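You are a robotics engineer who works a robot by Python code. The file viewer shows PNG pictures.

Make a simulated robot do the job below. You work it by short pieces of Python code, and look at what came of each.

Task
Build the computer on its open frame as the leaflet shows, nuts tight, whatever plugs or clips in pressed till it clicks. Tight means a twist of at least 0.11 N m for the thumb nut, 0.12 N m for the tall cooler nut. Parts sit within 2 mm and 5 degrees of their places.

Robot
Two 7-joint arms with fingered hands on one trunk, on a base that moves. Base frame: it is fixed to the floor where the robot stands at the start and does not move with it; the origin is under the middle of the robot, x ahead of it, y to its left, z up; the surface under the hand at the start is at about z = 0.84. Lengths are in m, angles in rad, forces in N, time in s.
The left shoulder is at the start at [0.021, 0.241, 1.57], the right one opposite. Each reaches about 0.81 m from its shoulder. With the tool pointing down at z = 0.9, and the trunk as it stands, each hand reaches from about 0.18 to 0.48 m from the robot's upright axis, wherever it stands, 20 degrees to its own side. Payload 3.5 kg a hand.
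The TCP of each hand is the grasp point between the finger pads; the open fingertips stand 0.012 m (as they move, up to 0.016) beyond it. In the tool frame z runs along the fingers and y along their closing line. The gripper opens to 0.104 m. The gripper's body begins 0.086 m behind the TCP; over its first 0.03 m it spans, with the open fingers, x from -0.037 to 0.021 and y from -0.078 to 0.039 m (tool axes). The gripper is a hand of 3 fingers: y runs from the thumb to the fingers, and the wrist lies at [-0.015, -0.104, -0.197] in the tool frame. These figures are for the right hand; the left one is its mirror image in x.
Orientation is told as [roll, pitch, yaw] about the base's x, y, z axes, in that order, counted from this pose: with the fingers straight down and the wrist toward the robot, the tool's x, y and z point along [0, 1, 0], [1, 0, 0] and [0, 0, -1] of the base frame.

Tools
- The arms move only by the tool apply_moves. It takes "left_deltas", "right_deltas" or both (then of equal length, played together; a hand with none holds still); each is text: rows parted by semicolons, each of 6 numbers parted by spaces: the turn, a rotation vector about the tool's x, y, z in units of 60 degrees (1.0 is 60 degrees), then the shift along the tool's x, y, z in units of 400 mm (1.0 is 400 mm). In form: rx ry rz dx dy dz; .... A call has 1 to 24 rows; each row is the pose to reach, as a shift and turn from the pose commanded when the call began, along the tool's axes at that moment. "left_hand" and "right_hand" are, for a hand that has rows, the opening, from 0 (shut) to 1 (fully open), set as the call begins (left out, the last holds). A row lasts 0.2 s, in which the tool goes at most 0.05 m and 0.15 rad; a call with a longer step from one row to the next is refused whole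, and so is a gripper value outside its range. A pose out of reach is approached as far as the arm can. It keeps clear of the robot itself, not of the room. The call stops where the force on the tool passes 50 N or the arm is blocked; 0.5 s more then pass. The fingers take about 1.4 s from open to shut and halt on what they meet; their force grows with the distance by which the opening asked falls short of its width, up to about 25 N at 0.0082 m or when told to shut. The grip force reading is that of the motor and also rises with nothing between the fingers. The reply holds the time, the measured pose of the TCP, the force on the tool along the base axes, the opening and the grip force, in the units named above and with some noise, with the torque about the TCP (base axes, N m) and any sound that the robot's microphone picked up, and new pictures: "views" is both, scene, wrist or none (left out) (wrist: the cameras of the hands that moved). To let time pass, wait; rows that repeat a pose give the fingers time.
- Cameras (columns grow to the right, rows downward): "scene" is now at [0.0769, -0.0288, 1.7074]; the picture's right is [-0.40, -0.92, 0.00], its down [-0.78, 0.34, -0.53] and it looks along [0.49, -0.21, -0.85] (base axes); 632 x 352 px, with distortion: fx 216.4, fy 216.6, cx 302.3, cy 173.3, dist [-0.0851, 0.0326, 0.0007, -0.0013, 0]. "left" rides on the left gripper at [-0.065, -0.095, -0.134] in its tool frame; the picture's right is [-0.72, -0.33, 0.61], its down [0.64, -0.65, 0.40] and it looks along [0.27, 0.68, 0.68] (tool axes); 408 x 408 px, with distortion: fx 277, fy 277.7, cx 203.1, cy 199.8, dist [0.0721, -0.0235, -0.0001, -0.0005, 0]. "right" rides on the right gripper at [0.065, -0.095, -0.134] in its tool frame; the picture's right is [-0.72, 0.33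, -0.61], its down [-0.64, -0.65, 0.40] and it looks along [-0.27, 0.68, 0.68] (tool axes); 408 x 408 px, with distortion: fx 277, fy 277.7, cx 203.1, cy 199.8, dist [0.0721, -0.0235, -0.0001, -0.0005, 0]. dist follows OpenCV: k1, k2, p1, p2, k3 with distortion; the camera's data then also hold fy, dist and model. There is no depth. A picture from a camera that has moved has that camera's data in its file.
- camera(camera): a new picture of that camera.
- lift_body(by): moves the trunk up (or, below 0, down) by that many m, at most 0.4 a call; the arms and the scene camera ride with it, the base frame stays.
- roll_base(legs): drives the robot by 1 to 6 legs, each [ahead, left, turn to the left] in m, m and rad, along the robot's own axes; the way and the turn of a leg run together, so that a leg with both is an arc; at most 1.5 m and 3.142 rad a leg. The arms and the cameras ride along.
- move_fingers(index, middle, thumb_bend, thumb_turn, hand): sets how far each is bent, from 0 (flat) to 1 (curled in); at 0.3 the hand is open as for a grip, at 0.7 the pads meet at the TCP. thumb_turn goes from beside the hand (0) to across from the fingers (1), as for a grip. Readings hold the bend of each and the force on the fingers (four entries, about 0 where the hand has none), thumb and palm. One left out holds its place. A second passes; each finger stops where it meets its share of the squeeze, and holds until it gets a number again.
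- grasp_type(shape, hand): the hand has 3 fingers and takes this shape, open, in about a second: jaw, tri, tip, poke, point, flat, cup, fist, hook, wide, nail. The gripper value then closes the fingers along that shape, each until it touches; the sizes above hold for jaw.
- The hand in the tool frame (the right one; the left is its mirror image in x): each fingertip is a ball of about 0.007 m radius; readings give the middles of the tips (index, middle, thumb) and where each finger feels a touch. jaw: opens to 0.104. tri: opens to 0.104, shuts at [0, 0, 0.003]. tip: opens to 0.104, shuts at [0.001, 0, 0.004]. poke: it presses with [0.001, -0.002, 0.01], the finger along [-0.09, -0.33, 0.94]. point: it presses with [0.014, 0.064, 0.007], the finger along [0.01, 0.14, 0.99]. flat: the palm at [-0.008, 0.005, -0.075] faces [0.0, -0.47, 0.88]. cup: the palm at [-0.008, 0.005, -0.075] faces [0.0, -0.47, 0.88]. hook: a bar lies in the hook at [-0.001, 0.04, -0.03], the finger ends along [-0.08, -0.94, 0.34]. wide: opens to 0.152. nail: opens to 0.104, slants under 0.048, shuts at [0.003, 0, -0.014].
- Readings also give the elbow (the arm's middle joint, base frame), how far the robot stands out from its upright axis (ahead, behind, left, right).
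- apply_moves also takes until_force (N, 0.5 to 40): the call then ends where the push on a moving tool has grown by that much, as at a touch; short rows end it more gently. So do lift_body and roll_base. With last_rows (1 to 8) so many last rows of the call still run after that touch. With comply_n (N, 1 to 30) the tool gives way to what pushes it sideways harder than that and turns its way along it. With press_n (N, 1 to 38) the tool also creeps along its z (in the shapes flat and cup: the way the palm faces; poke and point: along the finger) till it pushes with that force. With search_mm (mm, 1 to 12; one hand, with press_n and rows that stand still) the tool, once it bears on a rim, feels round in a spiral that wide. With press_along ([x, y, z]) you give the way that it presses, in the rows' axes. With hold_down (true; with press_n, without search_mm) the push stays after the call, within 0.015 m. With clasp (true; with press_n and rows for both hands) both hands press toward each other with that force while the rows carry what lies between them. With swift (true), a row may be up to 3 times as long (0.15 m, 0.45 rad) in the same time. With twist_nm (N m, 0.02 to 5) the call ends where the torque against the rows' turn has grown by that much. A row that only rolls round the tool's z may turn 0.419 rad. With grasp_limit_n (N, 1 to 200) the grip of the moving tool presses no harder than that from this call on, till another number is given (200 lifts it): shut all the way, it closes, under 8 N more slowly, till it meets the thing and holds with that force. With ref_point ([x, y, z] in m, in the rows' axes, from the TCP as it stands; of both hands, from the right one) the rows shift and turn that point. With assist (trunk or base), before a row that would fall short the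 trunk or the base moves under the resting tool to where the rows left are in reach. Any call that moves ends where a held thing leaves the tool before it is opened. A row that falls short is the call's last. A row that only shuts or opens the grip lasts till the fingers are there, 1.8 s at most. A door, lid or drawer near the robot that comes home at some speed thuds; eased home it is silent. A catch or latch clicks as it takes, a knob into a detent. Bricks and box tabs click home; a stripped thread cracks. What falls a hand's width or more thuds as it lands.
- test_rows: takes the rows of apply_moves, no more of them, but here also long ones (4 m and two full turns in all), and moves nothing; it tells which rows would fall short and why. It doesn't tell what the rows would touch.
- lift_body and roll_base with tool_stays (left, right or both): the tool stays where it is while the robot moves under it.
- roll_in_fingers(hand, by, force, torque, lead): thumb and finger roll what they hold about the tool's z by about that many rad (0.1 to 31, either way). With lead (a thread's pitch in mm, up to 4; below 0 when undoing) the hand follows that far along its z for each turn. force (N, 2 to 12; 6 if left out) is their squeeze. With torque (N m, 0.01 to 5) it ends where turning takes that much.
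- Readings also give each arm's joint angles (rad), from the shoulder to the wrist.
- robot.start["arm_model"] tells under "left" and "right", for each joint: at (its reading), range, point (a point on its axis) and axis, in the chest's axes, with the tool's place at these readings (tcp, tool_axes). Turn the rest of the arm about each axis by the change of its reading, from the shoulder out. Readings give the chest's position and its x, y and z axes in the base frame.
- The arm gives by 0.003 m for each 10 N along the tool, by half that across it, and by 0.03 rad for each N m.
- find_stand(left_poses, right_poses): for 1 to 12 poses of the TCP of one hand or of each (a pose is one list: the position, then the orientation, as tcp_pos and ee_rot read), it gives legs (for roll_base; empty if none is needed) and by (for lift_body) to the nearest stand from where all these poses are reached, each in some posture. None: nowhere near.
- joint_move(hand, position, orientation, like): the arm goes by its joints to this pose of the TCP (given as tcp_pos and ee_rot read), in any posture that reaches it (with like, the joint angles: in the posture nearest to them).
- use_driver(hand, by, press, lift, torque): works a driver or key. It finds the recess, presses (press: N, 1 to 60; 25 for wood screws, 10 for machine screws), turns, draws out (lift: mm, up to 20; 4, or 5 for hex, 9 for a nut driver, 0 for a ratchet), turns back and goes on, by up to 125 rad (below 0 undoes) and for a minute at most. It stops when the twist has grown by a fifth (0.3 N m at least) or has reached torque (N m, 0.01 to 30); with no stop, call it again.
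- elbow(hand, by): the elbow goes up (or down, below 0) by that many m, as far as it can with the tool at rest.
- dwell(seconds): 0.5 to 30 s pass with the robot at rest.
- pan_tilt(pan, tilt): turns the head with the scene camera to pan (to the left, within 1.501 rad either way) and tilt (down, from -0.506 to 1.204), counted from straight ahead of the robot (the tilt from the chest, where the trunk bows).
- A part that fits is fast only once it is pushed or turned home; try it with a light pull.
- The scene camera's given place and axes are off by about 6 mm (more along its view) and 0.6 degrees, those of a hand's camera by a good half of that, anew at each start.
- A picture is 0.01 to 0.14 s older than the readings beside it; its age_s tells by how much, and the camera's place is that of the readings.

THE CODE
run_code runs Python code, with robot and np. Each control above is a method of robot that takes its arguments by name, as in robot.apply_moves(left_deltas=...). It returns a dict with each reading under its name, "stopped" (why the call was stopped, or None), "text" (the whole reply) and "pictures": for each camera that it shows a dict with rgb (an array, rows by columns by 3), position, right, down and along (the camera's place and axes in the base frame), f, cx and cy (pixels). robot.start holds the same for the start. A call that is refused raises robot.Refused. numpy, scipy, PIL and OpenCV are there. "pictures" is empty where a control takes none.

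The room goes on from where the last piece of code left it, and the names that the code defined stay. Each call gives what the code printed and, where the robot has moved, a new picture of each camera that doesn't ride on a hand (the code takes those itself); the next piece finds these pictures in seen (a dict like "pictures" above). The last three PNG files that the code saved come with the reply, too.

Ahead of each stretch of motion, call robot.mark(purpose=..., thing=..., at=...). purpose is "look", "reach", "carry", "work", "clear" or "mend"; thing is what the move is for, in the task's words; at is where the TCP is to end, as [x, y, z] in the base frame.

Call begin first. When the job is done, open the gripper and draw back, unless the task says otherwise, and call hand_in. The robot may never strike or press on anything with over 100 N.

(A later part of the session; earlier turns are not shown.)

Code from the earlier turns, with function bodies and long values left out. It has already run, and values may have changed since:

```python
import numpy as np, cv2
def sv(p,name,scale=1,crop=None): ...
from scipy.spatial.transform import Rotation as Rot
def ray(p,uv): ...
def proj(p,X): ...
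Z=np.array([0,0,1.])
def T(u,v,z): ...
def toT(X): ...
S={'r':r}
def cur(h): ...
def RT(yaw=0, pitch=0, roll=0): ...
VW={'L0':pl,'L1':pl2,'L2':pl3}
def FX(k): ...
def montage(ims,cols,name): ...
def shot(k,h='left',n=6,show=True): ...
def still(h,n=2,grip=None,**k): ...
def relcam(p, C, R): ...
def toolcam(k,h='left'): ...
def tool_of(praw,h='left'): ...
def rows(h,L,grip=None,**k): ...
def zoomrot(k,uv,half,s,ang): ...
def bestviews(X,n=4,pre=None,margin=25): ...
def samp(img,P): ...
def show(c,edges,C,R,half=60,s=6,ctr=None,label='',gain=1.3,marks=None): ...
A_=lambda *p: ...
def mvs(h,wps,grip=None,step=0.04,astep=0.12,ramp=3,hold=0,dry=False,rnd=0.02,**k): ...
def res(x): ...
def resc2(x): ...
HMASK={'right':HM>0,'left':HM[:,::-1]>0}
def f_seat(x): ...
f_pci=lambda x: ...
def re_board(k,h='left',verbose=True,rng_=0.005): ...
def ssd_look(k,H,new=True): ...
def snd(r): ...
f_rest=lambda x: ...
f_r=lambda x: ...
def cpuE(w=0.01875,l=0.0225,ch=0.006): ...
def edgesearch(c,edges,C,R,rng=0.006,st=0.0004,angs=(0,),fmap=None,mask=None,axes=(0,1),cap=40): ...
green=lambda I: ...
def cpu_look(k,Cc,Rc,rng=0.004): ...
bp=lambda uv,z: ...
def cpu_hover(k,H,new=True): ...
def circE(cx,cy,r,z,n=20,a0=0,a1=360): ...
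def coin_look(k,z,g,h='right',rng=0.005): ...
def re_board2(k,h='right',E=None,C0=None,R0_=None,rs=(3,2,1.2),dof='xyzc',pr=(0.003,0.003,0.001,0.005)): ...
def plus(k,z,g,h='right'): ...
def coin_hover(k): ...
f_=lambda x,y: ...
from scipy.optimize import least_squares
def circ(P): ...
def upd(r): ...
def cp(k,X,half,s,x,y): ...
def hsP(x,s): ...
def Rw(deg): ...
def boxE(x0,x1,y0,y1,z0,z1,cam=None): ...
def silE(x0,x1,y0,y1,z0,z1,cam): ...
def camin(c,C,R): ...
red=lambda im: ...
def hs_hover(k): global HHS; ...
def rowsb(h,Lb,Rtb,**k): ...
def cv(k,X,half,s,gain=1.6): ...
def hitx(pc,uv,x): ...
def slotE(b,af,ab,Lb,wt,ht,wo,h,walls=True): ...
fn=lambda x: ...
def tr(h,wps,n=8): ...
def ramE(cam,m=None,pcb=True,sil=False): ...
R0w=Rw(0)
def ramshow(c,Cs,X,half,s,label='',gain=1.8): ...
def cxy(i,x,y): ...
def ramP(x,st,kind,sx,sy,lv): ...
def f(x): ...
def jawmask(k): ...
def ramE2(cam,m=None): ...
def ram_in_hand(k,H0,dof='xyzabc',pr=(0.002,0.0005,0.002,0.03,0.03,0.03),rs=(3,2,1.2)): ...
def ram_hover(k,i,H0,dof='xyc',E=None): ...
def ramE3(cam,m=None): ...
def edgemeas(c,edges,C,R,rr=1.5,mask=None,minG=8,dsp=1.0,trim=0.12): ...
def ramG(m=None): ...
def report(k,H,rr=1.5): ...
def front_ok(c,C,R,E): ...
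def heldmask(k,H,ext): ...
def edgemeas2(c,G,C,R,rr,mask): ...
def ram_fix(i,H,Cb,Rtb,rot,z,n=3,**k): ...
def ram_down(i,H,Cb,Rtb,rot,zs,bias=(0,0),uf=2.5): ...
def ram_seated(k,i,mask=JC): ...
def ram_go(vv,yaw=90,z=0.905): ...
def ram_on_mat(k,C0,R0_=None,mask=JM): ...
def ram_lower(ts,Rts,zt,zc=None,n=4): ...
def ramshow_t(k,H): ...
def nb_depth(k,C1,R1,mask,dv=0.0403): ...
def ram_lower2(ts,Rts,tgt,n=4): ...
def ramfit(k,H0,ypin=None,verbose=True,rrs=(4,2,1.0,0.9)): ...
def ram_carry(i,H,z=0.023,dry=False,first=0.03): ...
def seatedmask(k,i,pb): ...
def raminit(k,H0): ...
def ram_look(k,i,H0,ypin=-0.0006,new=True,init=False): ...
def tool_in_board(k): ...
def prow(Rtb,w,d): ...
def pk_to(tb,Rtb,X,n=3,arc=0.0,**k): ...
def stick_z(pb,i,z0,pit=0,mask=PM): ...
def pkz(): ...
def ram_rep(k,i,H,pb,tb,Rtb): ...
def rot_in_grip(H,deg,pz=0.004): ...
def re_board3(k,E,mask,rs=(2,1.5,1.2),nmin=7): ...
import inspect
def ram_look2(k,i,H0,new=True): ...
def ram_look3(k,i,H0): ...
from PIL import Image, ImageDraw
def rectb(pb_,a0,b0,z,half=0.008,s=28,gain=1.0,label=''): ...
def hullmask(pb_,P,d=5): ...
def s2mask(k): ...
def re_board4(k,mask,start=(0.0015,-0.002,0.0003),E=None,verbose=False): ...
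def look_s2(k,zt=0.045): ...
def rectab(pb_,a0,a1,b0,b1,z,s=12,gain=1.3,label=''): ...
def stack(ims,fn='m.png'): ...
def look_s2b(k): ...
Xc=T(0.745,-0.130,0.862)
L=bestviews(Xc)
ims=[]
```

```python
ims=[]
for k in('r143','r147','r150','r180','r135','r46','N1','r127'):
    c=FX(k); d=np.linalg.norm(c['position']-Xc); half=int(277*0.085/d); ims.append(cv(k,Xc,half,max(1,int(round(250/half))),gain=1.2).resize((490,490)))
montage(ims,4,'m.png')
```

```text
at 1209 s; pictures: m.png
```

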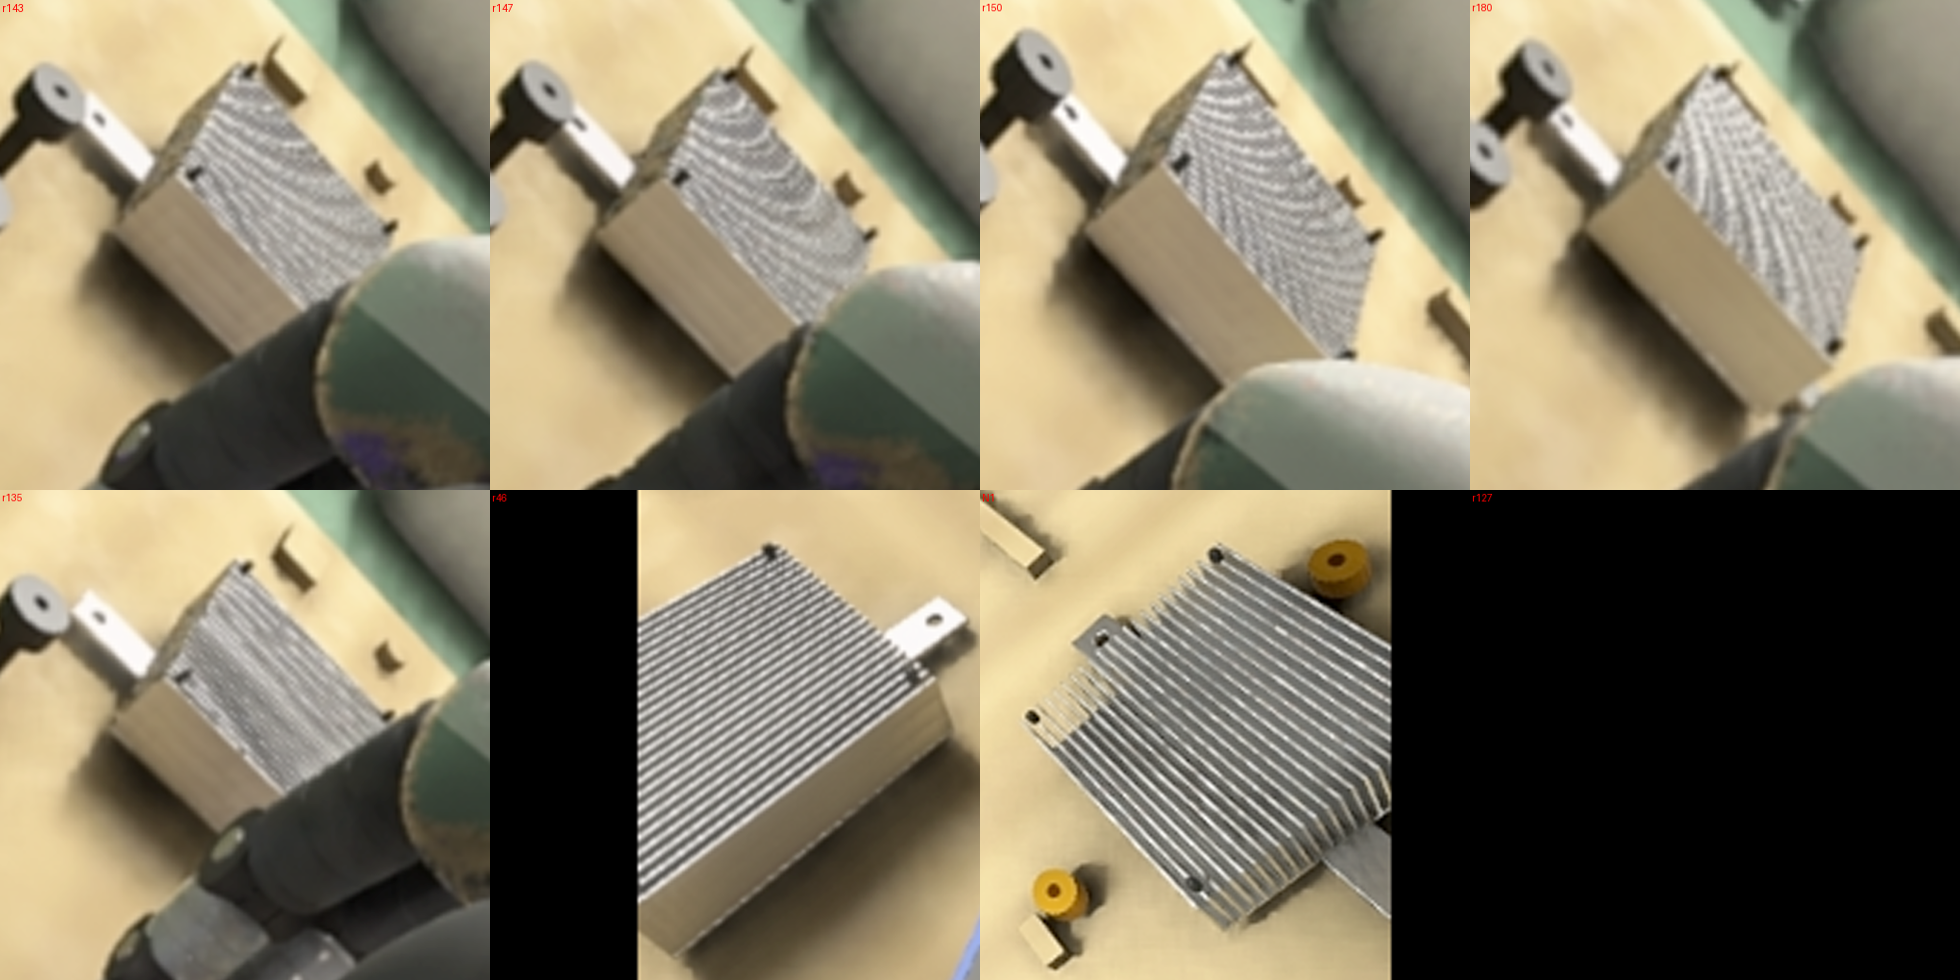

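```python
def handmask(k): return HMASK['right' if k[0]=='r' else 'left']
def emeas(c,E,rr,mask=None,minG=8,dsp=1.5,trim=0.1):
    img=c['rgb'].astype(np.float32); Ei=[];Ts=[]
    for i,(A,B) in enumerate(E):
        if min((A-c['position'])@c['along'],(B-c['position'])@c['along'])<0.04: continue
        if min(((P-c['position'])@c['along'])/np.linalg.norm(P-c['position']) for P in(A,B))<0.55: continue
        n=int(np.clip(np.linalg.norm(proj(c,A)-proj(c,B))/dsp,1,50)); Ei+=[i]*n; Ts+=list(np.linspace(trim,1-trim,n)) if n>1 else [0.5]
    if not Ei: return None
    Ei=np.array(Ei);Ts=np.array(Ts)[:,None]; EA=np.array(E); Ps=EA[Ei,0]*(1-Ts)+EA[Ei,1]*Ts; Ds=EA[Ei,1]-EA[Ei,0]; Ds/=np.linalg.norm(Ds,axis=1)[:,None]
    uv=proj(c,Ps).reshape(-1,2); tg=proj(c,Ps+Ds*0.0005).reshape(-1,2)-uv; tg/=np.linalg.norm(tg,axis=1)[:,None]+1e-12; nn=np.c_[tg[:,1],-tg[:,0]]
    s=np.arange(-rr-0.6,rr+0.61,0.1); pr=samp(img,uv[:,None]+nn[:,None]*s[None,:,None]).reshape(len(uv),len(s),-1); g=np.linalg.norm(pr[:,12:]-pr[:,:-12],axis=2); sm=s[6:-6]
    j=(g*np.exp(-0.5*(sm/(1.2*rr))**2)).argmax(1); ok=(g[np.arange(len(j)),j]>minG)&(j>0)&(j<len(sm)-1)&(uv.min(1)>3)&(uv.max(1)<404)
    if mask is not None: ok&=~mask[np.clip(uv[:,1].astype(int),0,407),np.clip(uv[:,0].astype(int),0,407)]
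    return (Ei[ok],Ts[ok],(uv+nn*sm[j][:,None])[ok],nn[ok]) if ok.any() else None
def mvm(fn,m0,free,sig,views,C,R,rs=(3,2,1.2,1.0),masks=None,offs=None,ps=(0.0015,0.003),minG=8,pts=None):
    """multi-view model fit; fn(m,cam)->edges in thing frame; every view gets its own small pose offset"""
    cams={k:relcam(FX(k),C,R) for k in views}; offs=offs or {}; nf=len(free); nv=len(views)
    x=np.r_[[m0[f] for f in free],np.concatenate([offs.get(k,np.zeros(6)) for k in views])]; x0=np.r_[[m0[f] for f in free],np.zeros(6*nv)]
    sg=np.r_[np.ones(nf)*sig,np.tile([ps[0]]*3+[ps[1]]*3,nv)]
    M=lambda x:{**m0,**dict(zip(free,x[:nf]))}
    cv_=lambda x,j:relcam(cams[views[j]],x[nf+6*j:nf+6*j+3],Rot.from_rotvec(x[nf+6*j+3:nf+6*j+6]).as_matrix())
    for rr in rs:
        D=[]
        for j,k in enumerate(views):
            c=cv_(x,j); D.append(emeas(c,fn(M(x),cams[k]['position']),rr,(masks or {}).get(k,handmask(k)),minG) if rr else None)
        def f(x):
            e=[]; m=M(x)
            for j,k in enumerate(views):
                c=cv_(x,j)
                if pts and k in pts:
                    for pf,uv in pts[k]: e.append((proj(c,pf(m))-np.array(uv))*(2 if rr else 1))
                if D[j] is None: continue
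                Ei,Ts,tg_,nn=D[j]; EA=np.array(fn(m,cams[k]['position'])); e.append(((proj(c,EA[Ei,0]*(1-Ts)+EA[Ei,1]*Ts).reshape(-1,2)-tg_)*nn).sum(1))
            return np.concatenate(e+[(x-x0)/sg*0.6])
        o=least_squares(f,x,loss='soft_l1' if not rr or rr>2 else 'cauchy',f_scale=0.4,x_scale=sg,max_nfev=15); x=o.x
    m=M(x); print('n',len(o.fun),'med %.2f'%np.median(abs(o.fun)),{f:round(m[f]*1e3,2) for f in free})
    offs={k:x[nf+6*j:nf+6*j+6] for j,k in enumerate(views)}; print('mean off',(np.mean([o_[:3] for o_ in offs.values()],0)*1e3).round(1),np.degrees(np.mean([o_[3:] for o_ in offs.values()],0)).round(2))
    return m,offs,{k:cv_(x,j) for j,k in enumerate(views)}
def mshow(fn,m,cams,ctr,rad,px=490,cols=4,name='m.png',gain=1.2):
    ims=[]
    for k,c in cams.items():
        d=np.linalg.norm(c['position']-A_(*ctr)); half=int(277*rad/d); s=max(1,int(round(px/2/half)))
        ims.append(show(c,front_ok(c,np.zeros(3),np.eye(3),fn(m,c['position'])),np.zeros(3),np.eye(3),half,s,ctr=ctr,label=k,gain=gain).resize((px,px)))
    montage(ims,cols,name)
CM=dict(hx=0.040,hy=0.040,z0=0.003,z2=0.0315,tz=0.005,tw=0.008,tl=0.068,hd=0.0618,hr=0.0022,po=0.0357,pz=0.037,pr=0.002)
def coolE(m,cam,pins=True):
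    hx,hy,z0,z2=m['hx'],m['hy'],m['z0'],m['z2']; E=[]
    for s in(1,-1):
        E.append((A_(-hx,s*hy,z2),A_(hx,s*hy,z2)))
        if s*cam[1]>0.040:
            E+=[(A_(-hx,s*hy,z0),A_(hx,s*hy,z0)),(A_(hx,s*hy,z0),A_(hx,s*hy,z2)),(A_(-hx,s*hy,z0),A_(-hx,s*hy,z2))]
        if s*cam[0]>0.040:
            E+=[(A_(s*hx,-hy,z0),A_(s*hx,-0.010,z0)),(A_(s*hx,0.010,z0),A_(s*hx,hy,z0))]
            E+=[(A_(s*0.043,t*m['tw'],m['tz']),A_(s*m['tl'],t*m['tw'],m['tz'])) for t in(1,-1)]+[(A_(s*m['tl'],-m['tw'],m['tz']),A_(s*m['tl'],m['tw'],m['tz']))]
            E+=circE(s*m['hd'],0,m['hr'],m['tz'],10)
    if pins:
        for s in(1,-1):
            for t in(1,-1): E+=circE(s*m['po'],t*m['po'],m['pr']*0.7,m['pz'],6)
    return E
CC=T(0.745,-0.130,0.8455); RC=R0w.copy()
vs=['N3','N6','N2','N8','r4','r46','r143','r180']
mshow(coolE,CM,{k:relcam(FX(k),CC,RC) for k in vs},(0.01,0,0.015),0.08)
```

```text
at 1209 s; pictures: m.png
```

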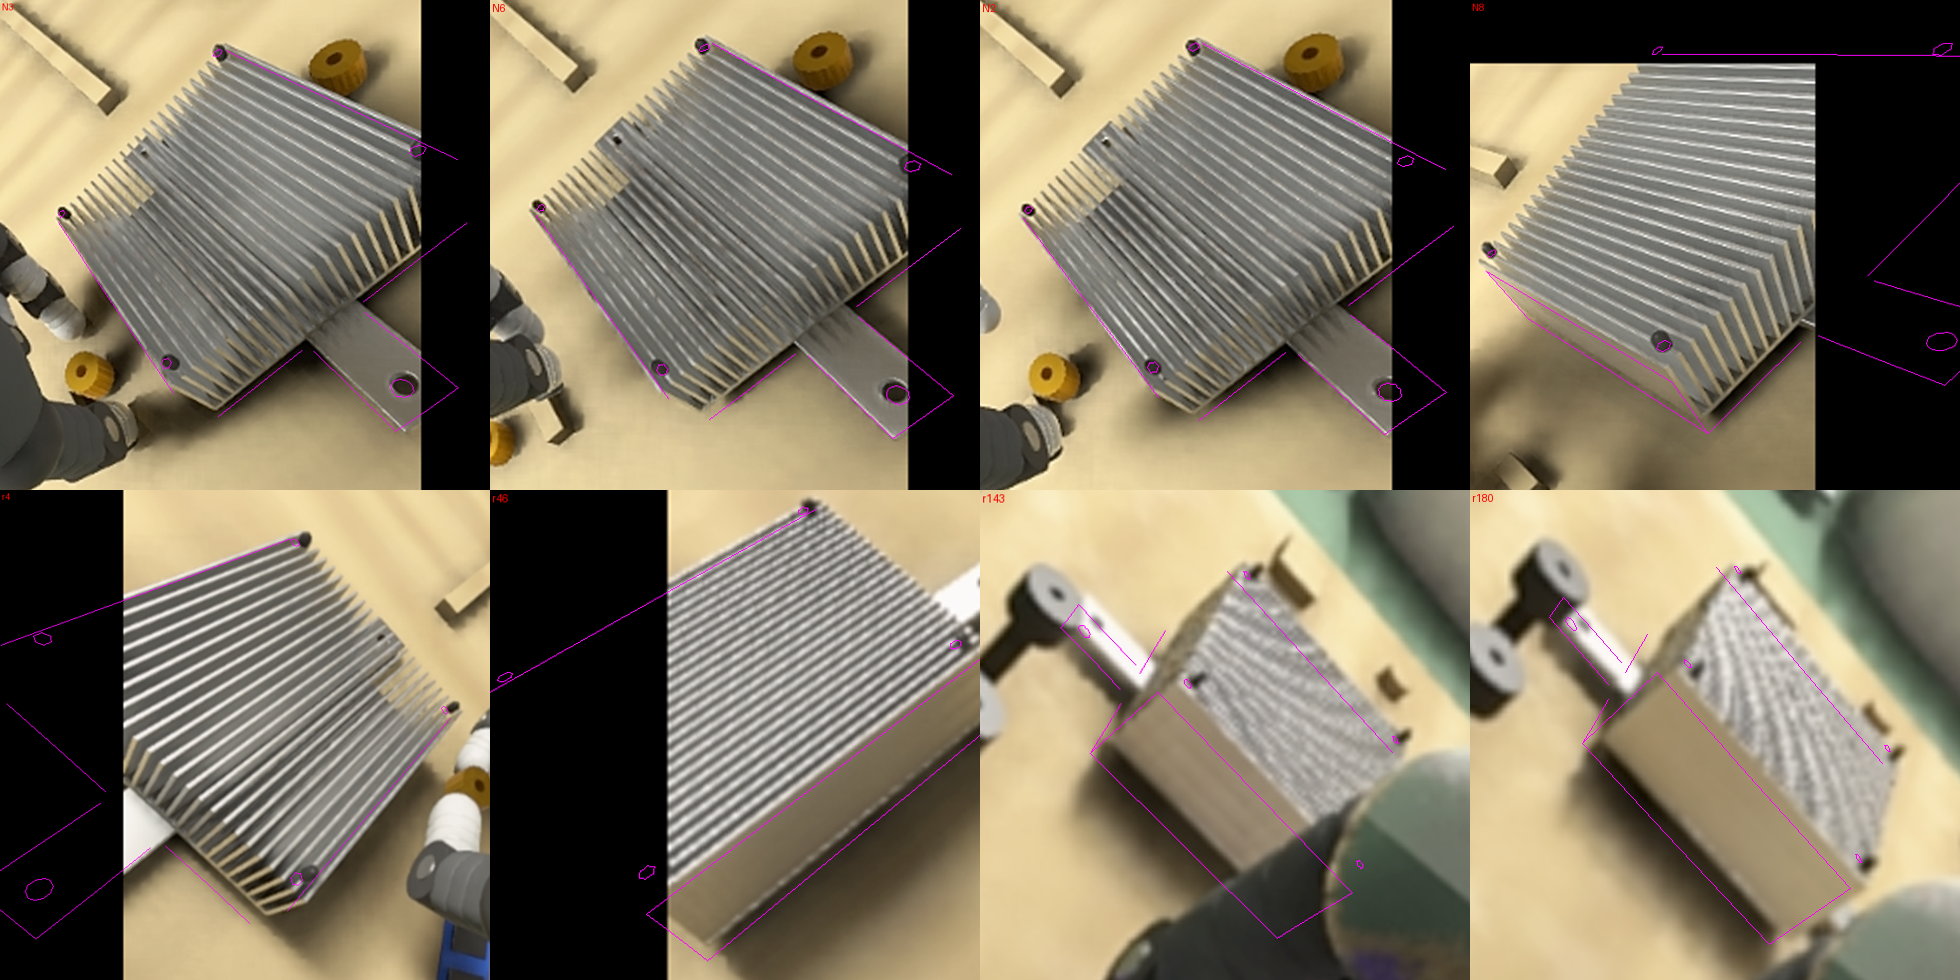

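```python
def darkblob(c,uv,R=7,sg=1.2):
    g=c['rgb'].astype(np.float32).mean(2); b=cv2.GaussianBlur(g,(0,0),sg); u,v=np.round(uv).astype(int)
    if not(R+3<u<407-R-3 and R+3<v<407-R-3): return None
    w=b[v-R:v+R+1,u-R:u+R+1]; j,i_=np.unravel_index(w.argmin(),w.shape); u1,v1=u-R+i_,v-R+j
    r=int(sg*2.5)+2; 
    if not(r<u1<407-r and r<v1<407-r): return None
    w=cv2.GaussianBlur(g,(0,0),0.6)[v1-r:v1+r+1,u1-r:u1+r+1]; th=(w.min()+np.percentile(w,65))/2; W=np.clip(th-w,0,None)
    n,lab=cv2.connectedComponents((W>0).astype(np.uint8)); W=W*(lab==lab[r,r]) if lab[r,r] else W
    yy,xx=np.mgrid[-r:r+1,-r:r+1]; return np.array([u1+(W*xx).sum()/W.sum(),v1+(W*yy).sum()/W.sum()])
vs=['N3','N5','N6','N2','N8','N11','r4','r2','r46','r143','r180','r150','r135']
pts={}
for k in vs:
    c=relcam(FX(k),CC,RC); L=[]
    for s in(1,-1):
        for t in(1,-1):
            X=A_(s*CM['po'],t*CM['po'],0.035); d=X-c['position']
            if d@c['along']/np.linalg.norm(d)<0.6: continue
            uv=proj(c,X); dist=np.linalg.norm(d)
            if not(5<uv[0]<403 and 5<uv[1]<403) or handmask(k)[int(uv[1]),int(uv[0])]: continue
            b=darkblob(c,uv,R=6 if dist<0.25 else 5,sg=max(0.8,277*0.0012/dist))
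            if b is not None: L.append((lambda m,s=s,t=t:A_(s*m['po'],t*m['po'],(m['pz']+m['z2'])/2+0.0005),b))
    pts[k]=L
CM1,offs,cams=mvm(coolE,CM,['po','pz'],0.003,vs,CC,RC,rs=(0,),pts=pts)
fnE=lambda m,cam:coolE(m,cam,False)
CM1,offs,cams=mvm(fnE,CM1,['hx','hy','z0','z2','tz','tw','tl','hd','hr','po','pz'],0.003,vs,CC,RC,rs=(4,2.5,1.5,1.0),pts=pts,offs=offs)
mshow(coolE,CM1,{k:cams[k] for k in['N3','N6','N11','N8','r4','r46','r143','r180']},(0.01,0,0.015),0.08)
for k in vs: print(k,(offs[k][:3]*1e3).round(1),np.degrees(offs[k][3:]).round(2))
```

```text
n 154 med 0.10 {'po': np.float64(35.63), 'pz': np.float64(42.87)}
mean off [-0.5  0.3  0.2] [-0.02 -0.   -0.01]
n 2515 med 0.12 {'hx': np.float64(40.15), 'hy': np.float64(38.5), 'z0': np.float64(8.6), 'z2': np.float64(36.06), 'tz': np.float64(8.13), 'tw': np.float64(7.8), 'tl': np.float64(66.29), 'hd': np.float64(59.13), 'hr': np.float64(2.48), 'po': np.float64(34.33), 'pz': np.float64(43.04)}
mean off [ 0.8 -0.2  0.4] [-0.05  0.11  0.07]
N3 [3.4 0.9 0. ] [ 1.99 -0.03  0.27]
N5 [ 3.4 -0.4  1.3] [1.73 0.04 0.25]
N6 [ 2.2 -0.6  1.5] [-0.02  0.49  0.41]
N2 [ 2.7 -0.4 -0.1] [0.03 0.1  0.35]
N8 [ 5.1 -1.8  6.3] [ 0.76  0.96 -0.18]
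N11 [ 1.8 -0.4 -5.2] [ 0.13 -0.08 -0.01]
r4 [-0.2  1.   2.8] [-1.72 -0.01 -0.01]
r2 [1.  1.8 1.9] [0.01 0.02 0.02]
r46 [-1.9  1.9 -2.1] [2.18 0.03 0.03]
r143 [-1.3 -2.8  0.1] [-1.39 -0.09 -0.1 ]
r180 [-2.8 -0.2 -0.5] [-1.39 -0.03 -0.04]
r150 [-1.7  0.1 -0.7] [-1.31  0.1  -0.01]
r135 [-0.9 -1.6  0.2] [-1.7  -0.02 -0.04]
at 1209 s; pictures: m.png
```

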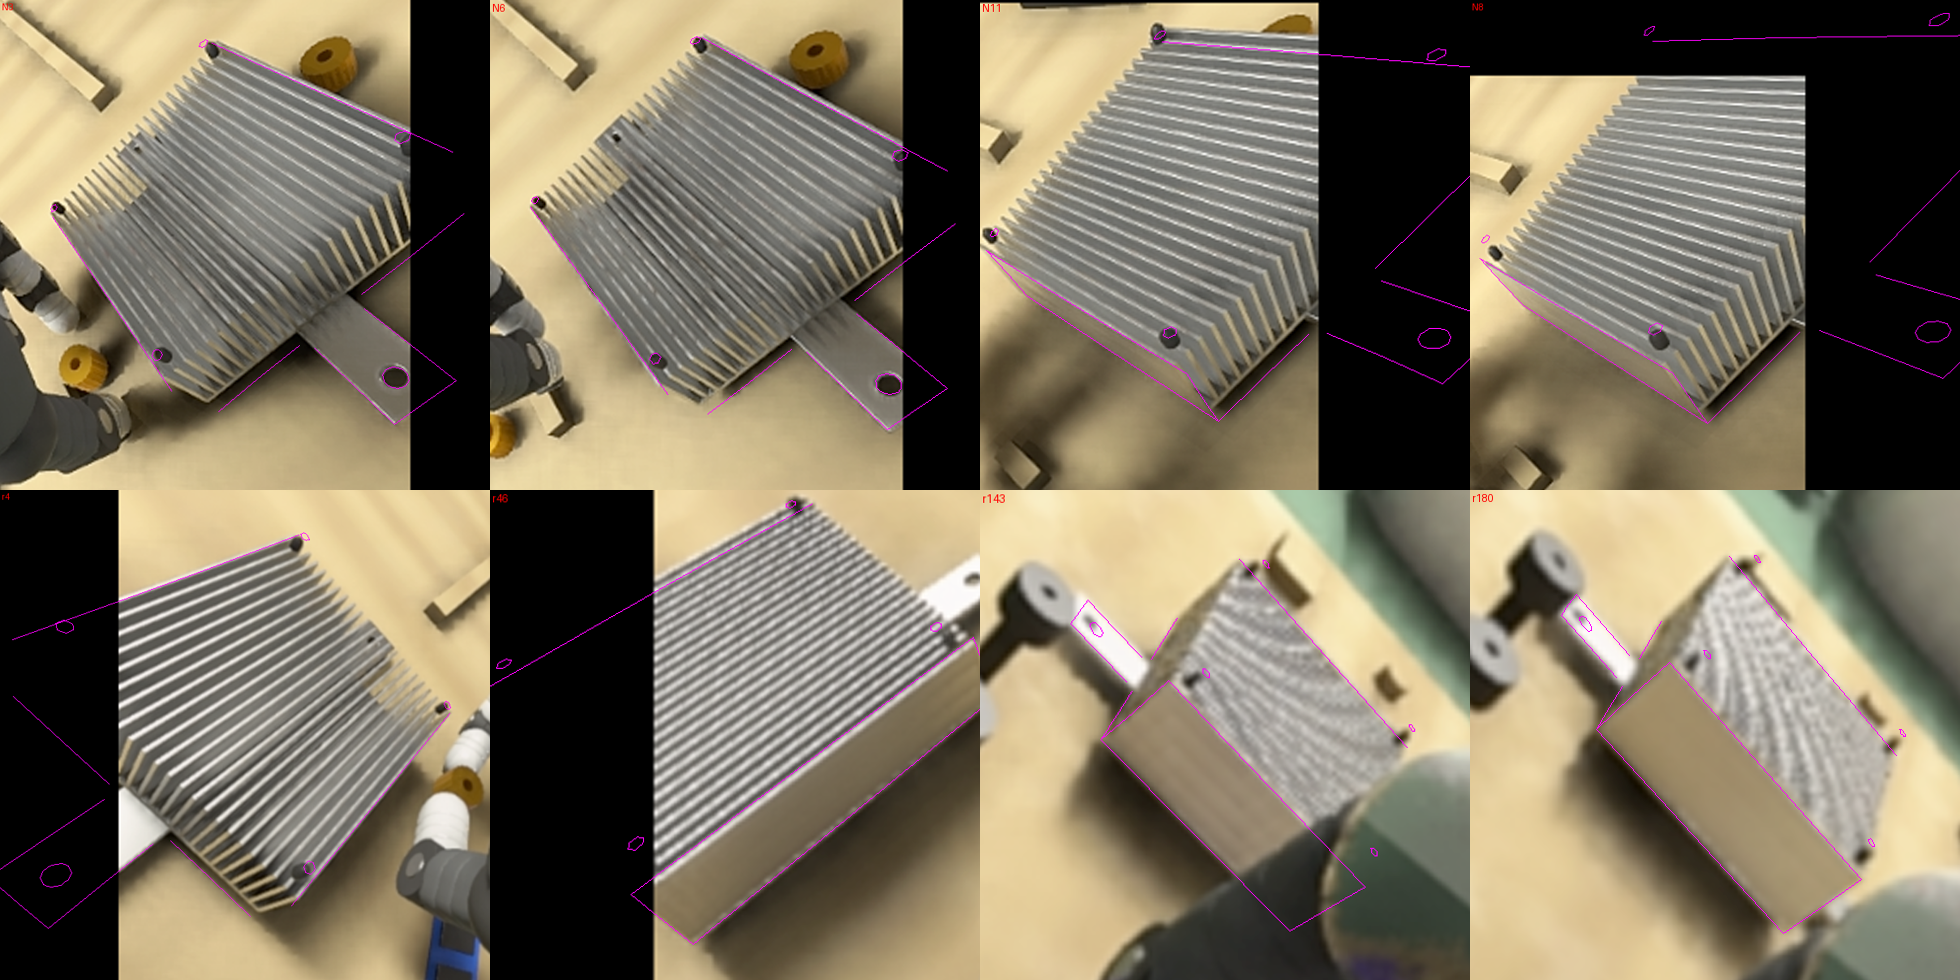

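```python
CM.update(po=0.03575,z2=0.0345,pz=0.0405)
CM2,offs,cams=mvm(coolE,CM,['pz'],0.003,vs,CC,RC,rs=(0,),pts=pts)
def tri(obs):
    A=np.zeros((3,3));b=np.zeros(3)
    for c,uv in obs:
        d=ray(c,np.array(uv,float)).reshape(3); d/=np.linalg.norm(d); M=np.eye(3)-np.outer(d,d); A+=M; b+=M@c['position']
    X=np.linalg.solve(A,b); return X,[np.round(proj(c,X)-uv,2).tolist() for c,uv in obs]
for s,ks in((1,['N3','N5','r143','r180','r150','r135']),(-1,['N1','r46','r4','r2'])):
    ob=[]
    for k in ks:
        if k not in cams: continue
        c=cams[k]; dist=np.linalg.norm(c['position']-A_(s*0.0618,0,0.007)); b=darkblob(c,proj(c,A_(s*0.0618,0,0.007)),R=4,sg=max(0.8,277*0.0016/dist))
        if b is not None: ob.append((c,b))
    X,e=tri(ob); print(s,(X*1e3).round(1),e)
CM2.update(z0=0.008,tz=0.007,hd=0.06175,hr=0.0025,tl=0.0688)
mshow(coolE,CM2,{k:cams[k] for k in['N3','N8','r4','r46','r143','r180']},(0.01,0,0.015),0.08,px=650,cols=3)
```

```text
n 153 med 0.12 {'pz': np.float64(39.86)}
mean off [-0.7  0.3 -0.1] [-0.01 -0.01 -0.02]
1 [66.1  1.8  2. ] [[15.03, 8.45], [1.71, -1.7], [1.49, 4.83], [1.16, 4.31], [-0.98, -5.3]]
-1 [-67.4  -1.1  -0.6] [[0.05, -5.73], [-1.14, 3.39], [-0.87, 4.31]]
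at 1209 s; pictures: m.png
```

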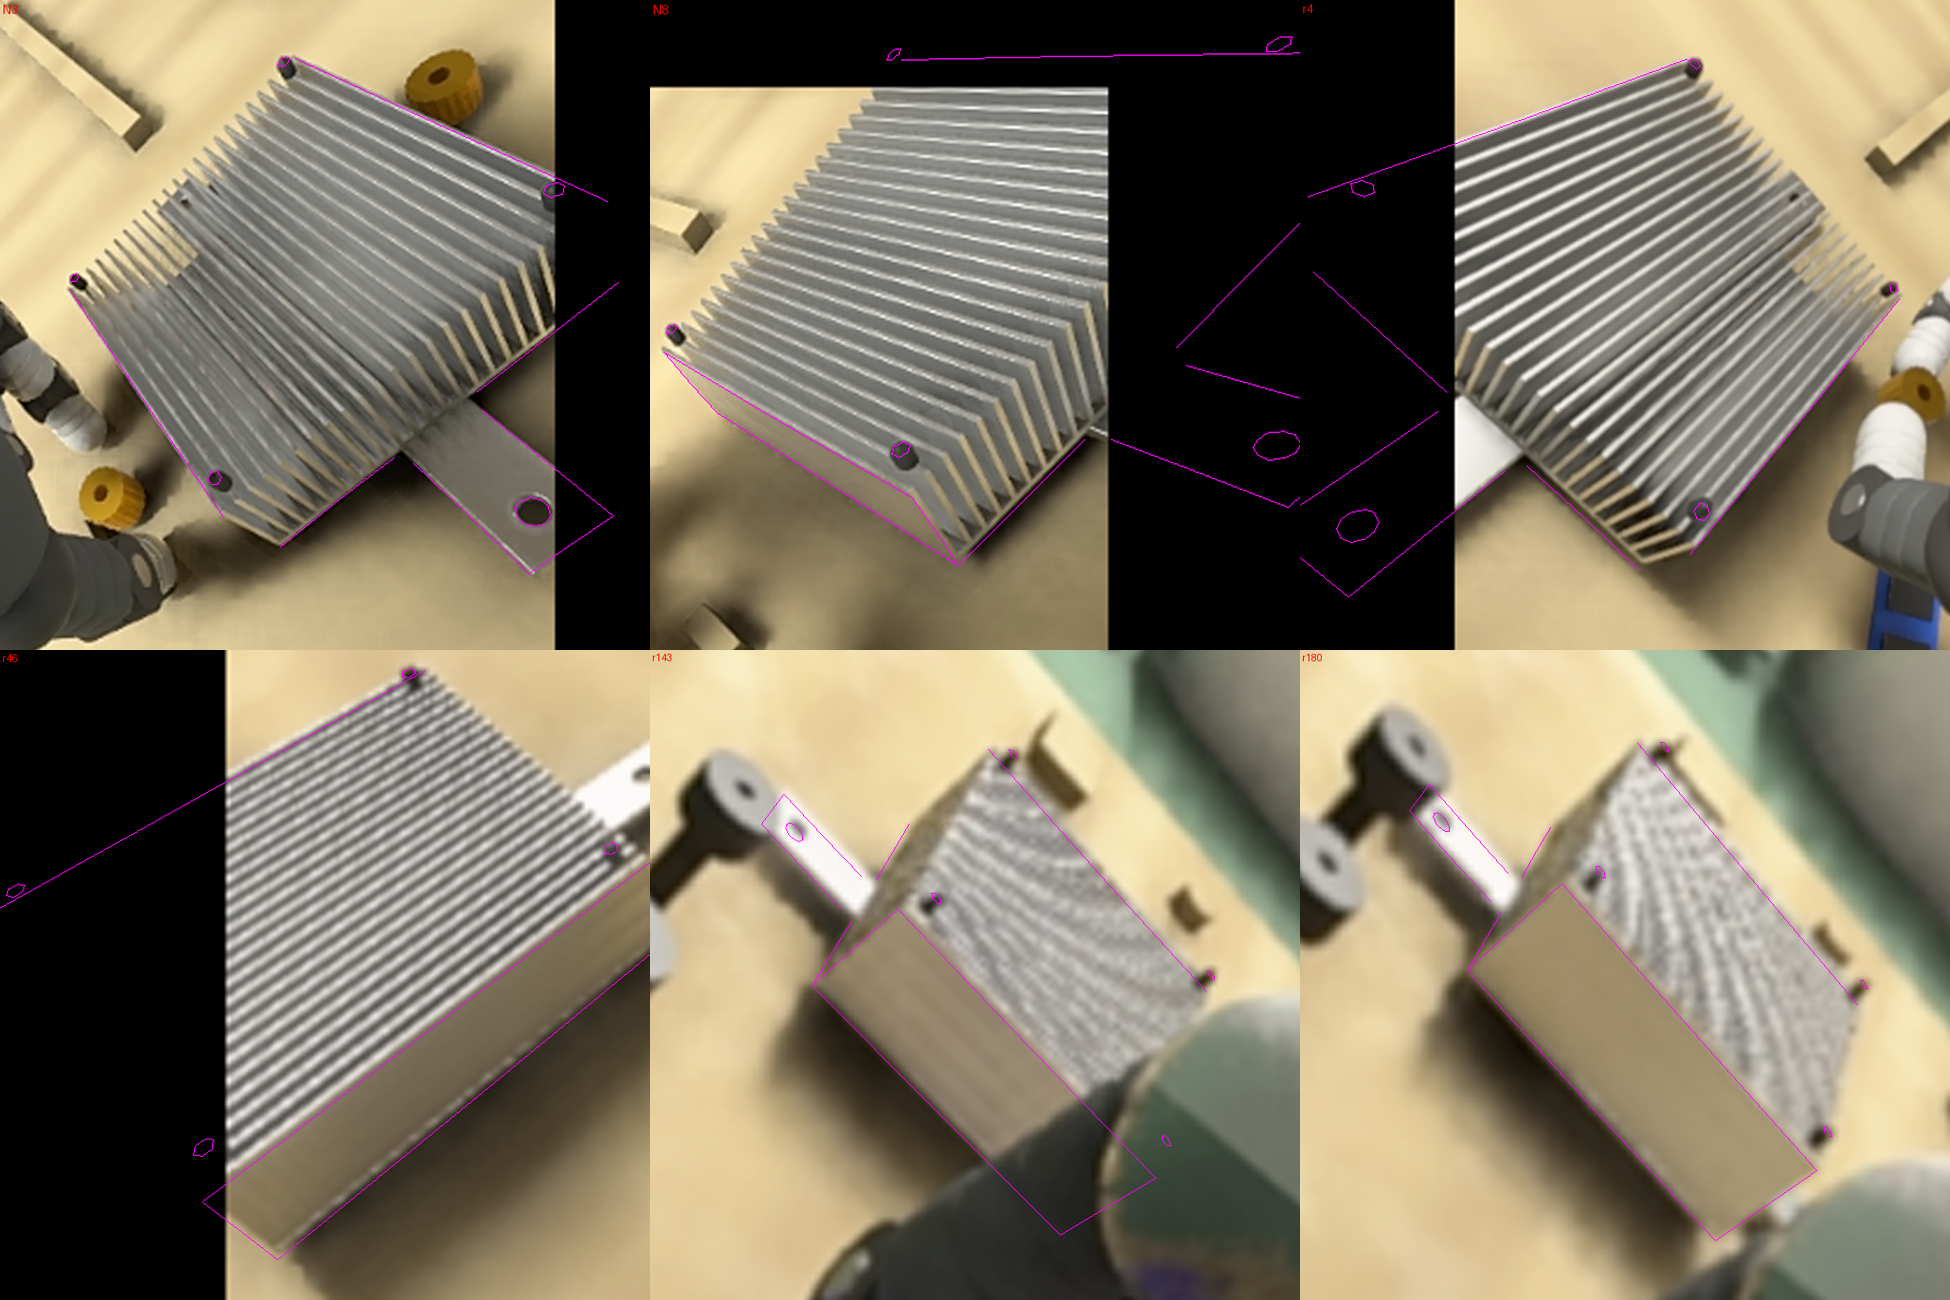

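```python
CM=dict(CM2); CC=T(0.7443,-0.1297,0.8455)
p,R=cur('right')
wps=[(p+0.035*Z,R),(T(0.845,-0.44,0.95),RT(8)),(T(0.80,-0.28,0.948),RT(4)),(T(0.752,-0.15,0.938),RT(0)),(T(0.7443,-0.1297,0.925),RT(0))]
print(mvs('right',wps,step=0.048,dry=True), tr('right',[(T(0.7443,-0.1297,0.876),RT(0))])[1][:30])
robot.mark(purpose='reach',thing='cooler',at=list(T(0.7443,-0.1297,0.876)))
mvs('right',wps,step=0.048)
upd(robot.grasp_type(shape='jaw',hand='right'))
k='r200'; c=shot(k,'right',n=8,show=False); sv(VW[k],'l.png',3)
mshow(coolE,CM,{k:relcam(c,CC,RC)},(0.01,0,0.015),0.08,px=1200,cols=1)
```

```text
rows 11 max step 0.048 0.023 every row is in reach
True every row is in reach
right fi
right T [ 0.7431 -0.1282  0.9229] F [-0.1 -0.   0.4] w 0.0001 gf 0.0 | stop: None | right joints allow a turn about the tool's z of: [1.222, -6.283]
   err mm [-1.2  1.5 -2.1] deg 0.86
at 1215 s; pictures: scene, l.png, m.png
```

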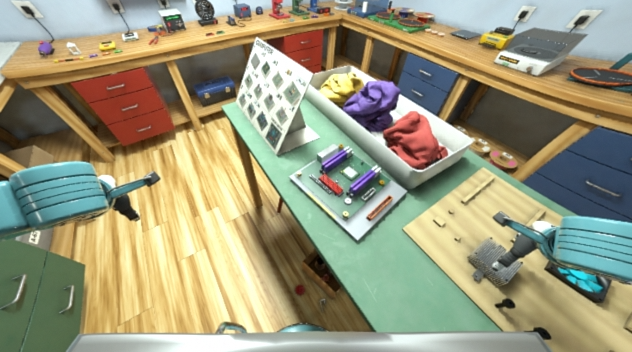

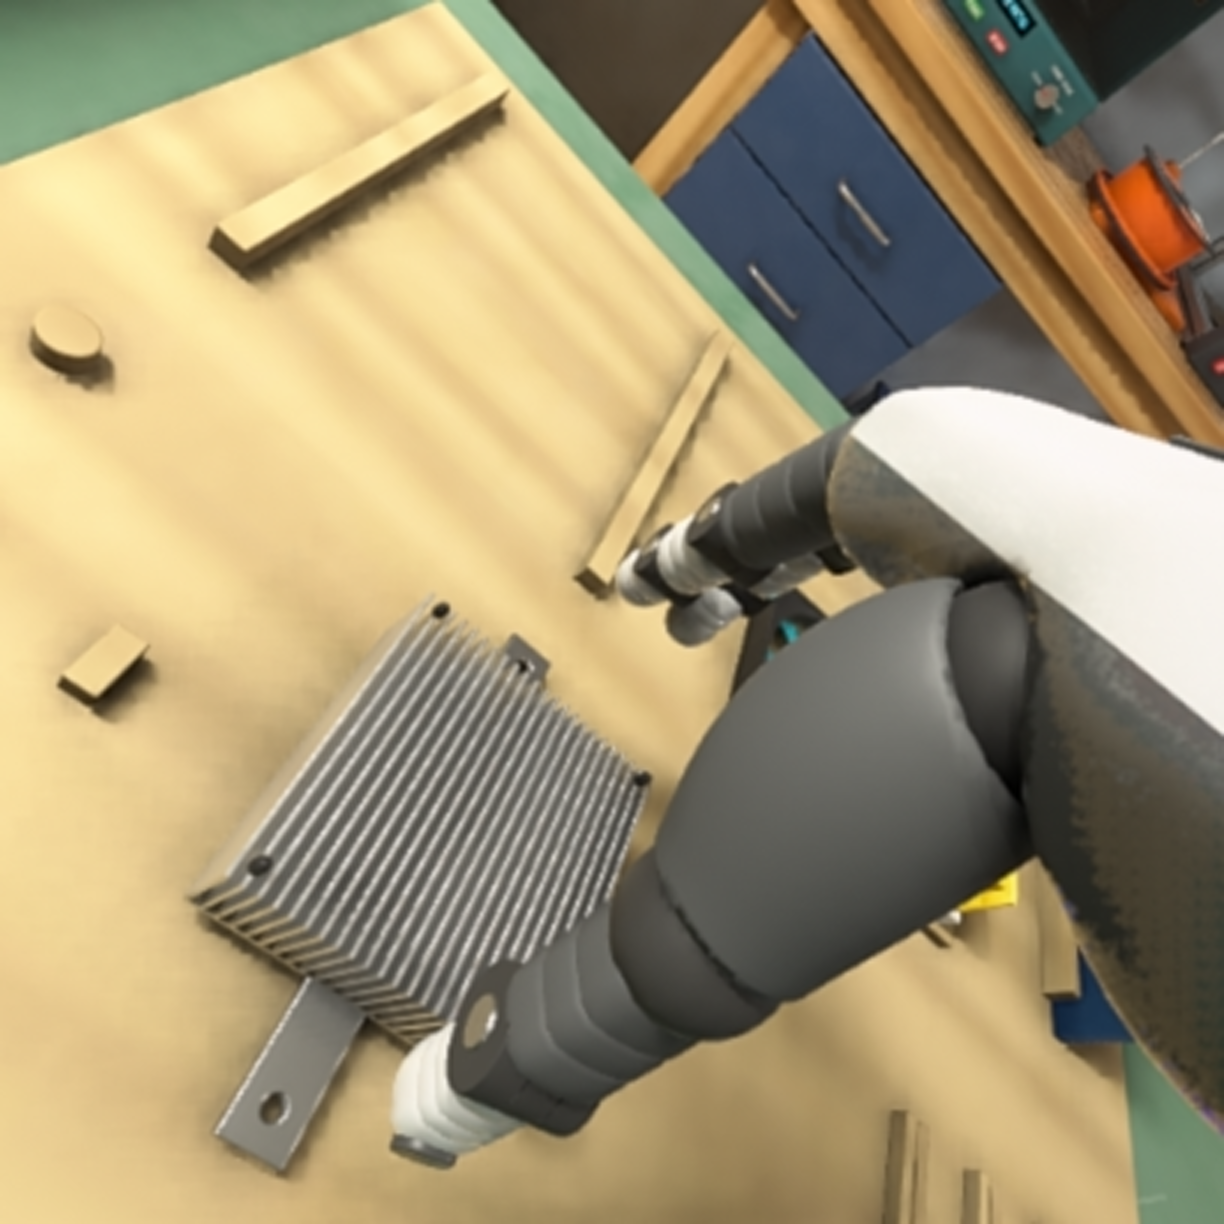

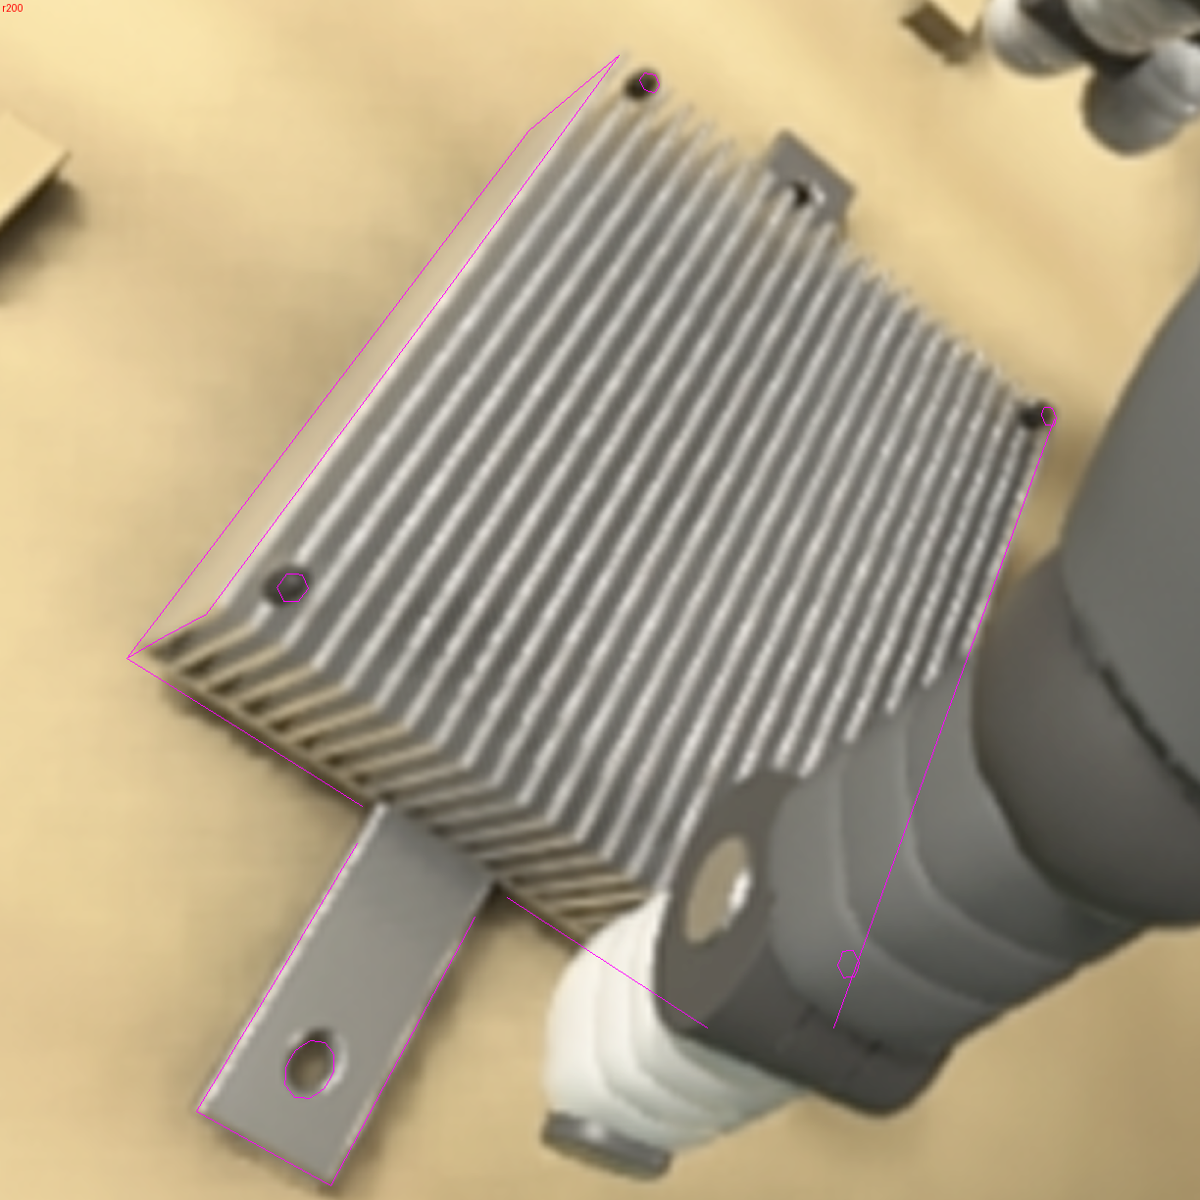

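```python
def fit1(c,Efn,C,R,dof='xyzabc',rs=(2.5,1.5,1.0),mask=None,prior=None,pts=None,minG=8,wp=3.0,verbose=True):
    """single-view pose fit with edges Efn(cam) and point features pts(c_rel)->[(P,uv)]"""
    idx=['xyzabc'.index(d) for d in dof]; x=np.zeros(6); prior=np.array(prior or [0.003 if i<3 else 0.05 for i in idx])
    pose=lambda x:(C+R@x[:3],R@Rot.from_rotvec(x[3:]).as_matrix())
    for rr in rs:
        cr=relcam(c,*pose(x)); E=Efn(cr['position']); D=emeas(cr,E,rr,mask,minG) if rr else None; P=pts(cr) if pts else []
        if D is not None: EA=np.array(E); Ps=EA[D[0],0]*(1-D[1])+EA[D[0],1]*D[1]
        def f(y):
            z=x.copy(); z[idx]=y; C1,R1=pose(z); e=[y/prior*0.5]
            for Pm,uv in P: e.append((proj(c,C1+R1@Pm)-uv)*wp)
            if D is not None: e.append(((proj(c,C1+Ps@R1.T).reshape(-1,2)-D[2])*D[3]).sum(1))
            return np.concatenate(e)
        o=least_squares(f,x[idx],loss='soft_l1' if (rr>2 or not rr) else 'cauchy',f_scale=0.4 if rr else 2,x_scale=[0.001 if i<3 else 0.02 for i in idx]); x[idx]=o.x
    e=o.fun[len(idx):]; ep=e[:2*len(P)]/wp; ee=e[2*len(P):]
    if verbose: print('fit1 n %d med %.2f'%(len(ee),np.median(abs(ee)) if len(ee) else 0),'pts',ep.round(1),'shift',(x[:3]*1e3).round(1),'turn',np.degrees(x[3:]).round(2),'edges',[round(float(np.median(ee[D[0]==i])),1) for i in np.unique(D[0])] if D is not None else '')
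    return pose(x)
def coolE2(cam):
    m=CM; E=[(A_(0.046,t*m['tw'],m['tz']),A_(m['tl'],t*m['tw'],m['tz'])) for t in(1,-1)]+[(A_(m['tl'],-m['tw'],m['tz']),A_(m['tl'],m['tw'],m['tz']))]
    E+=[(A_(-0.04,-0.04,m['z0']),A_(0.04,-0.04,m['z0'])),(A_(0.04,-0.04,m['z0']),A_(0.04,-0.011,m['z0'])),(A_(-m['tl'],-m['tw'],m['tz']),A_(-m['tl'],m['tw'],m['tz']))]
    return E
def coolP(pins=((1,-1),(-1,-1),(-1,1))):
    def f(cr):
        L=[]
        for s,t in pins:
            X=A_(s*CM['po'],t*CM['po'],0.0377); dist=np.linalg.norm(X-cr['position']); b=darkblob(cr,proj(cr,X),R=5,sg=max(0.8,277*0.0012/dist))
            if b is not None: L.append((X,b))
        return L
    return f
C1,R1=fit1(c,coolE2,CC,RC,'xyzc',rs=(0,2,1.2),pts=coolP())
pt,Rt=tool_of(VW[k],'right'); ts=R1.T@(pt-C1); Rts=R1.T@Rt; print('tool in cooler',(ts*1e3).round(1),toT(C1))
RT0=R0w.T@RT(0); rot=np.degrees(Rot.from_matrix(Rts@RT0.T).as_rotvec()); print(rot)
d=(A_(0,-0.001,0.0305)-ts)*1e3
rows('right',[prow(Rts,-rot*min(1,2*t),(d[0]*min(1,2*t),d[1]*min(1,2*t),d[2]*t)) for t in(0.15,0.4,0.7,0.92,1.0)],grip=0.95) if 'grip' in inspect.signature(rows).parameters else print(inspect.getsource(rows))
```

```text
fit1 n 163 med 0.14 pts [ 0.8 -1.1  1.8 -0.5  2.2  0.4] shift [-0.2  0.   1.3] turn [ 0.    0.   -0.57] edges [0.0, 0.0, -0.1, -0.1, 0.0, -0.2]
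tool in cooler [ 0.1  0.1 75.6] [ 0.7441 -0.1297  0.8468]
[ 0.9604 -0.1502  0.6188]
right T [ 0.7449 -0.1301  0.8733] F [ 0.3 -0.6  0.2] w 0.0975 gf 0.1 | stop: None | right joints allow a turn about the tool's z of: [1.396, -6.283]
at 1219 s; pictures: scene
```

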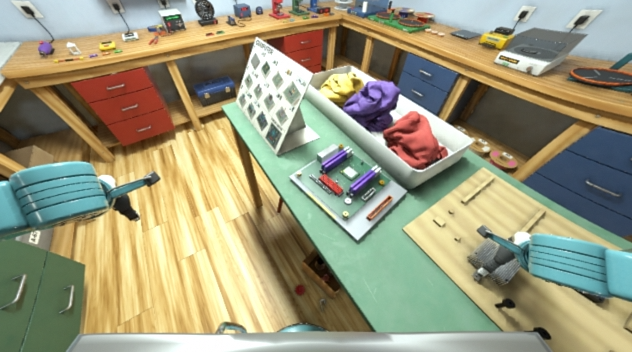

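```python
r=still('right',3,grip=0.0,grasp_limit_n=18)
def fread(): print([l for l in S['r']['text'].split('\n') if l.startswith('right_') and any(s in l for s in('finger','touch','force','torque','width'))])
fread()
k='r201'; c=shot(k,'right',n=8,show=False); sv(VW[k],'l.png',3)
pc=toolcam(k,'right'); H0=(A_(0,0,0.028),RT0.T)
Hc=fit1(pc,coolE2,*H0,'xyzabc',rs=(0,),pts=coolP(),prior=[0.002]*3+[0.01]*3)
print((Hc[0]*1e3).round(1))
mshow(coolE,CM,{k:relcam(pc,*Hc)},(0.01,0,0.015),0.075,px=1400,cols=1)
```

```text
right T [ 0.7448 -0.1294  0.8733] F [ 0.1 -0.7  0.4] w 0.0805 gf 18.1 | stop: None | right joints allow a turn about the tool's z of: [1.396, -6.283]
['right_wrist_force: [-0.1, -0.7, 0.4]', 'right_mean force: [0.09, 0.01, -0.01]', 'right_ft_torque: [-0.04, -0.07, -0.03]', 'right_gripper_width: 0.0805', 'right_finger_force: 18.1', 'right_finger forces: [6.6, 8.1, 0.0, 0.0, 15.1, 0.0]', 'right_fingertips: [[0.0059, 0.0465, 0.0065], [-0.0105, 0.0461, 0.0039], [0.0015, -0.0439, 0.0024]]', 'right_touch: [[0.0071, 0.0415, -0.0098], [-0.0107, 0.0428, 0.0044], [0.0011, -0.038, 0.0034]]']
fit1 n 0 med 0.00 pts [-0.1 -0.   0.1  0.3  0.1 -0.3] shift [ 7.5 -7.5  2.3] turn [-8.9  -4.53 -1.33] edges 
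[ 7.5 -7.5 25.7]
at 1221 s; pictures: scene, l.png, m.png
```

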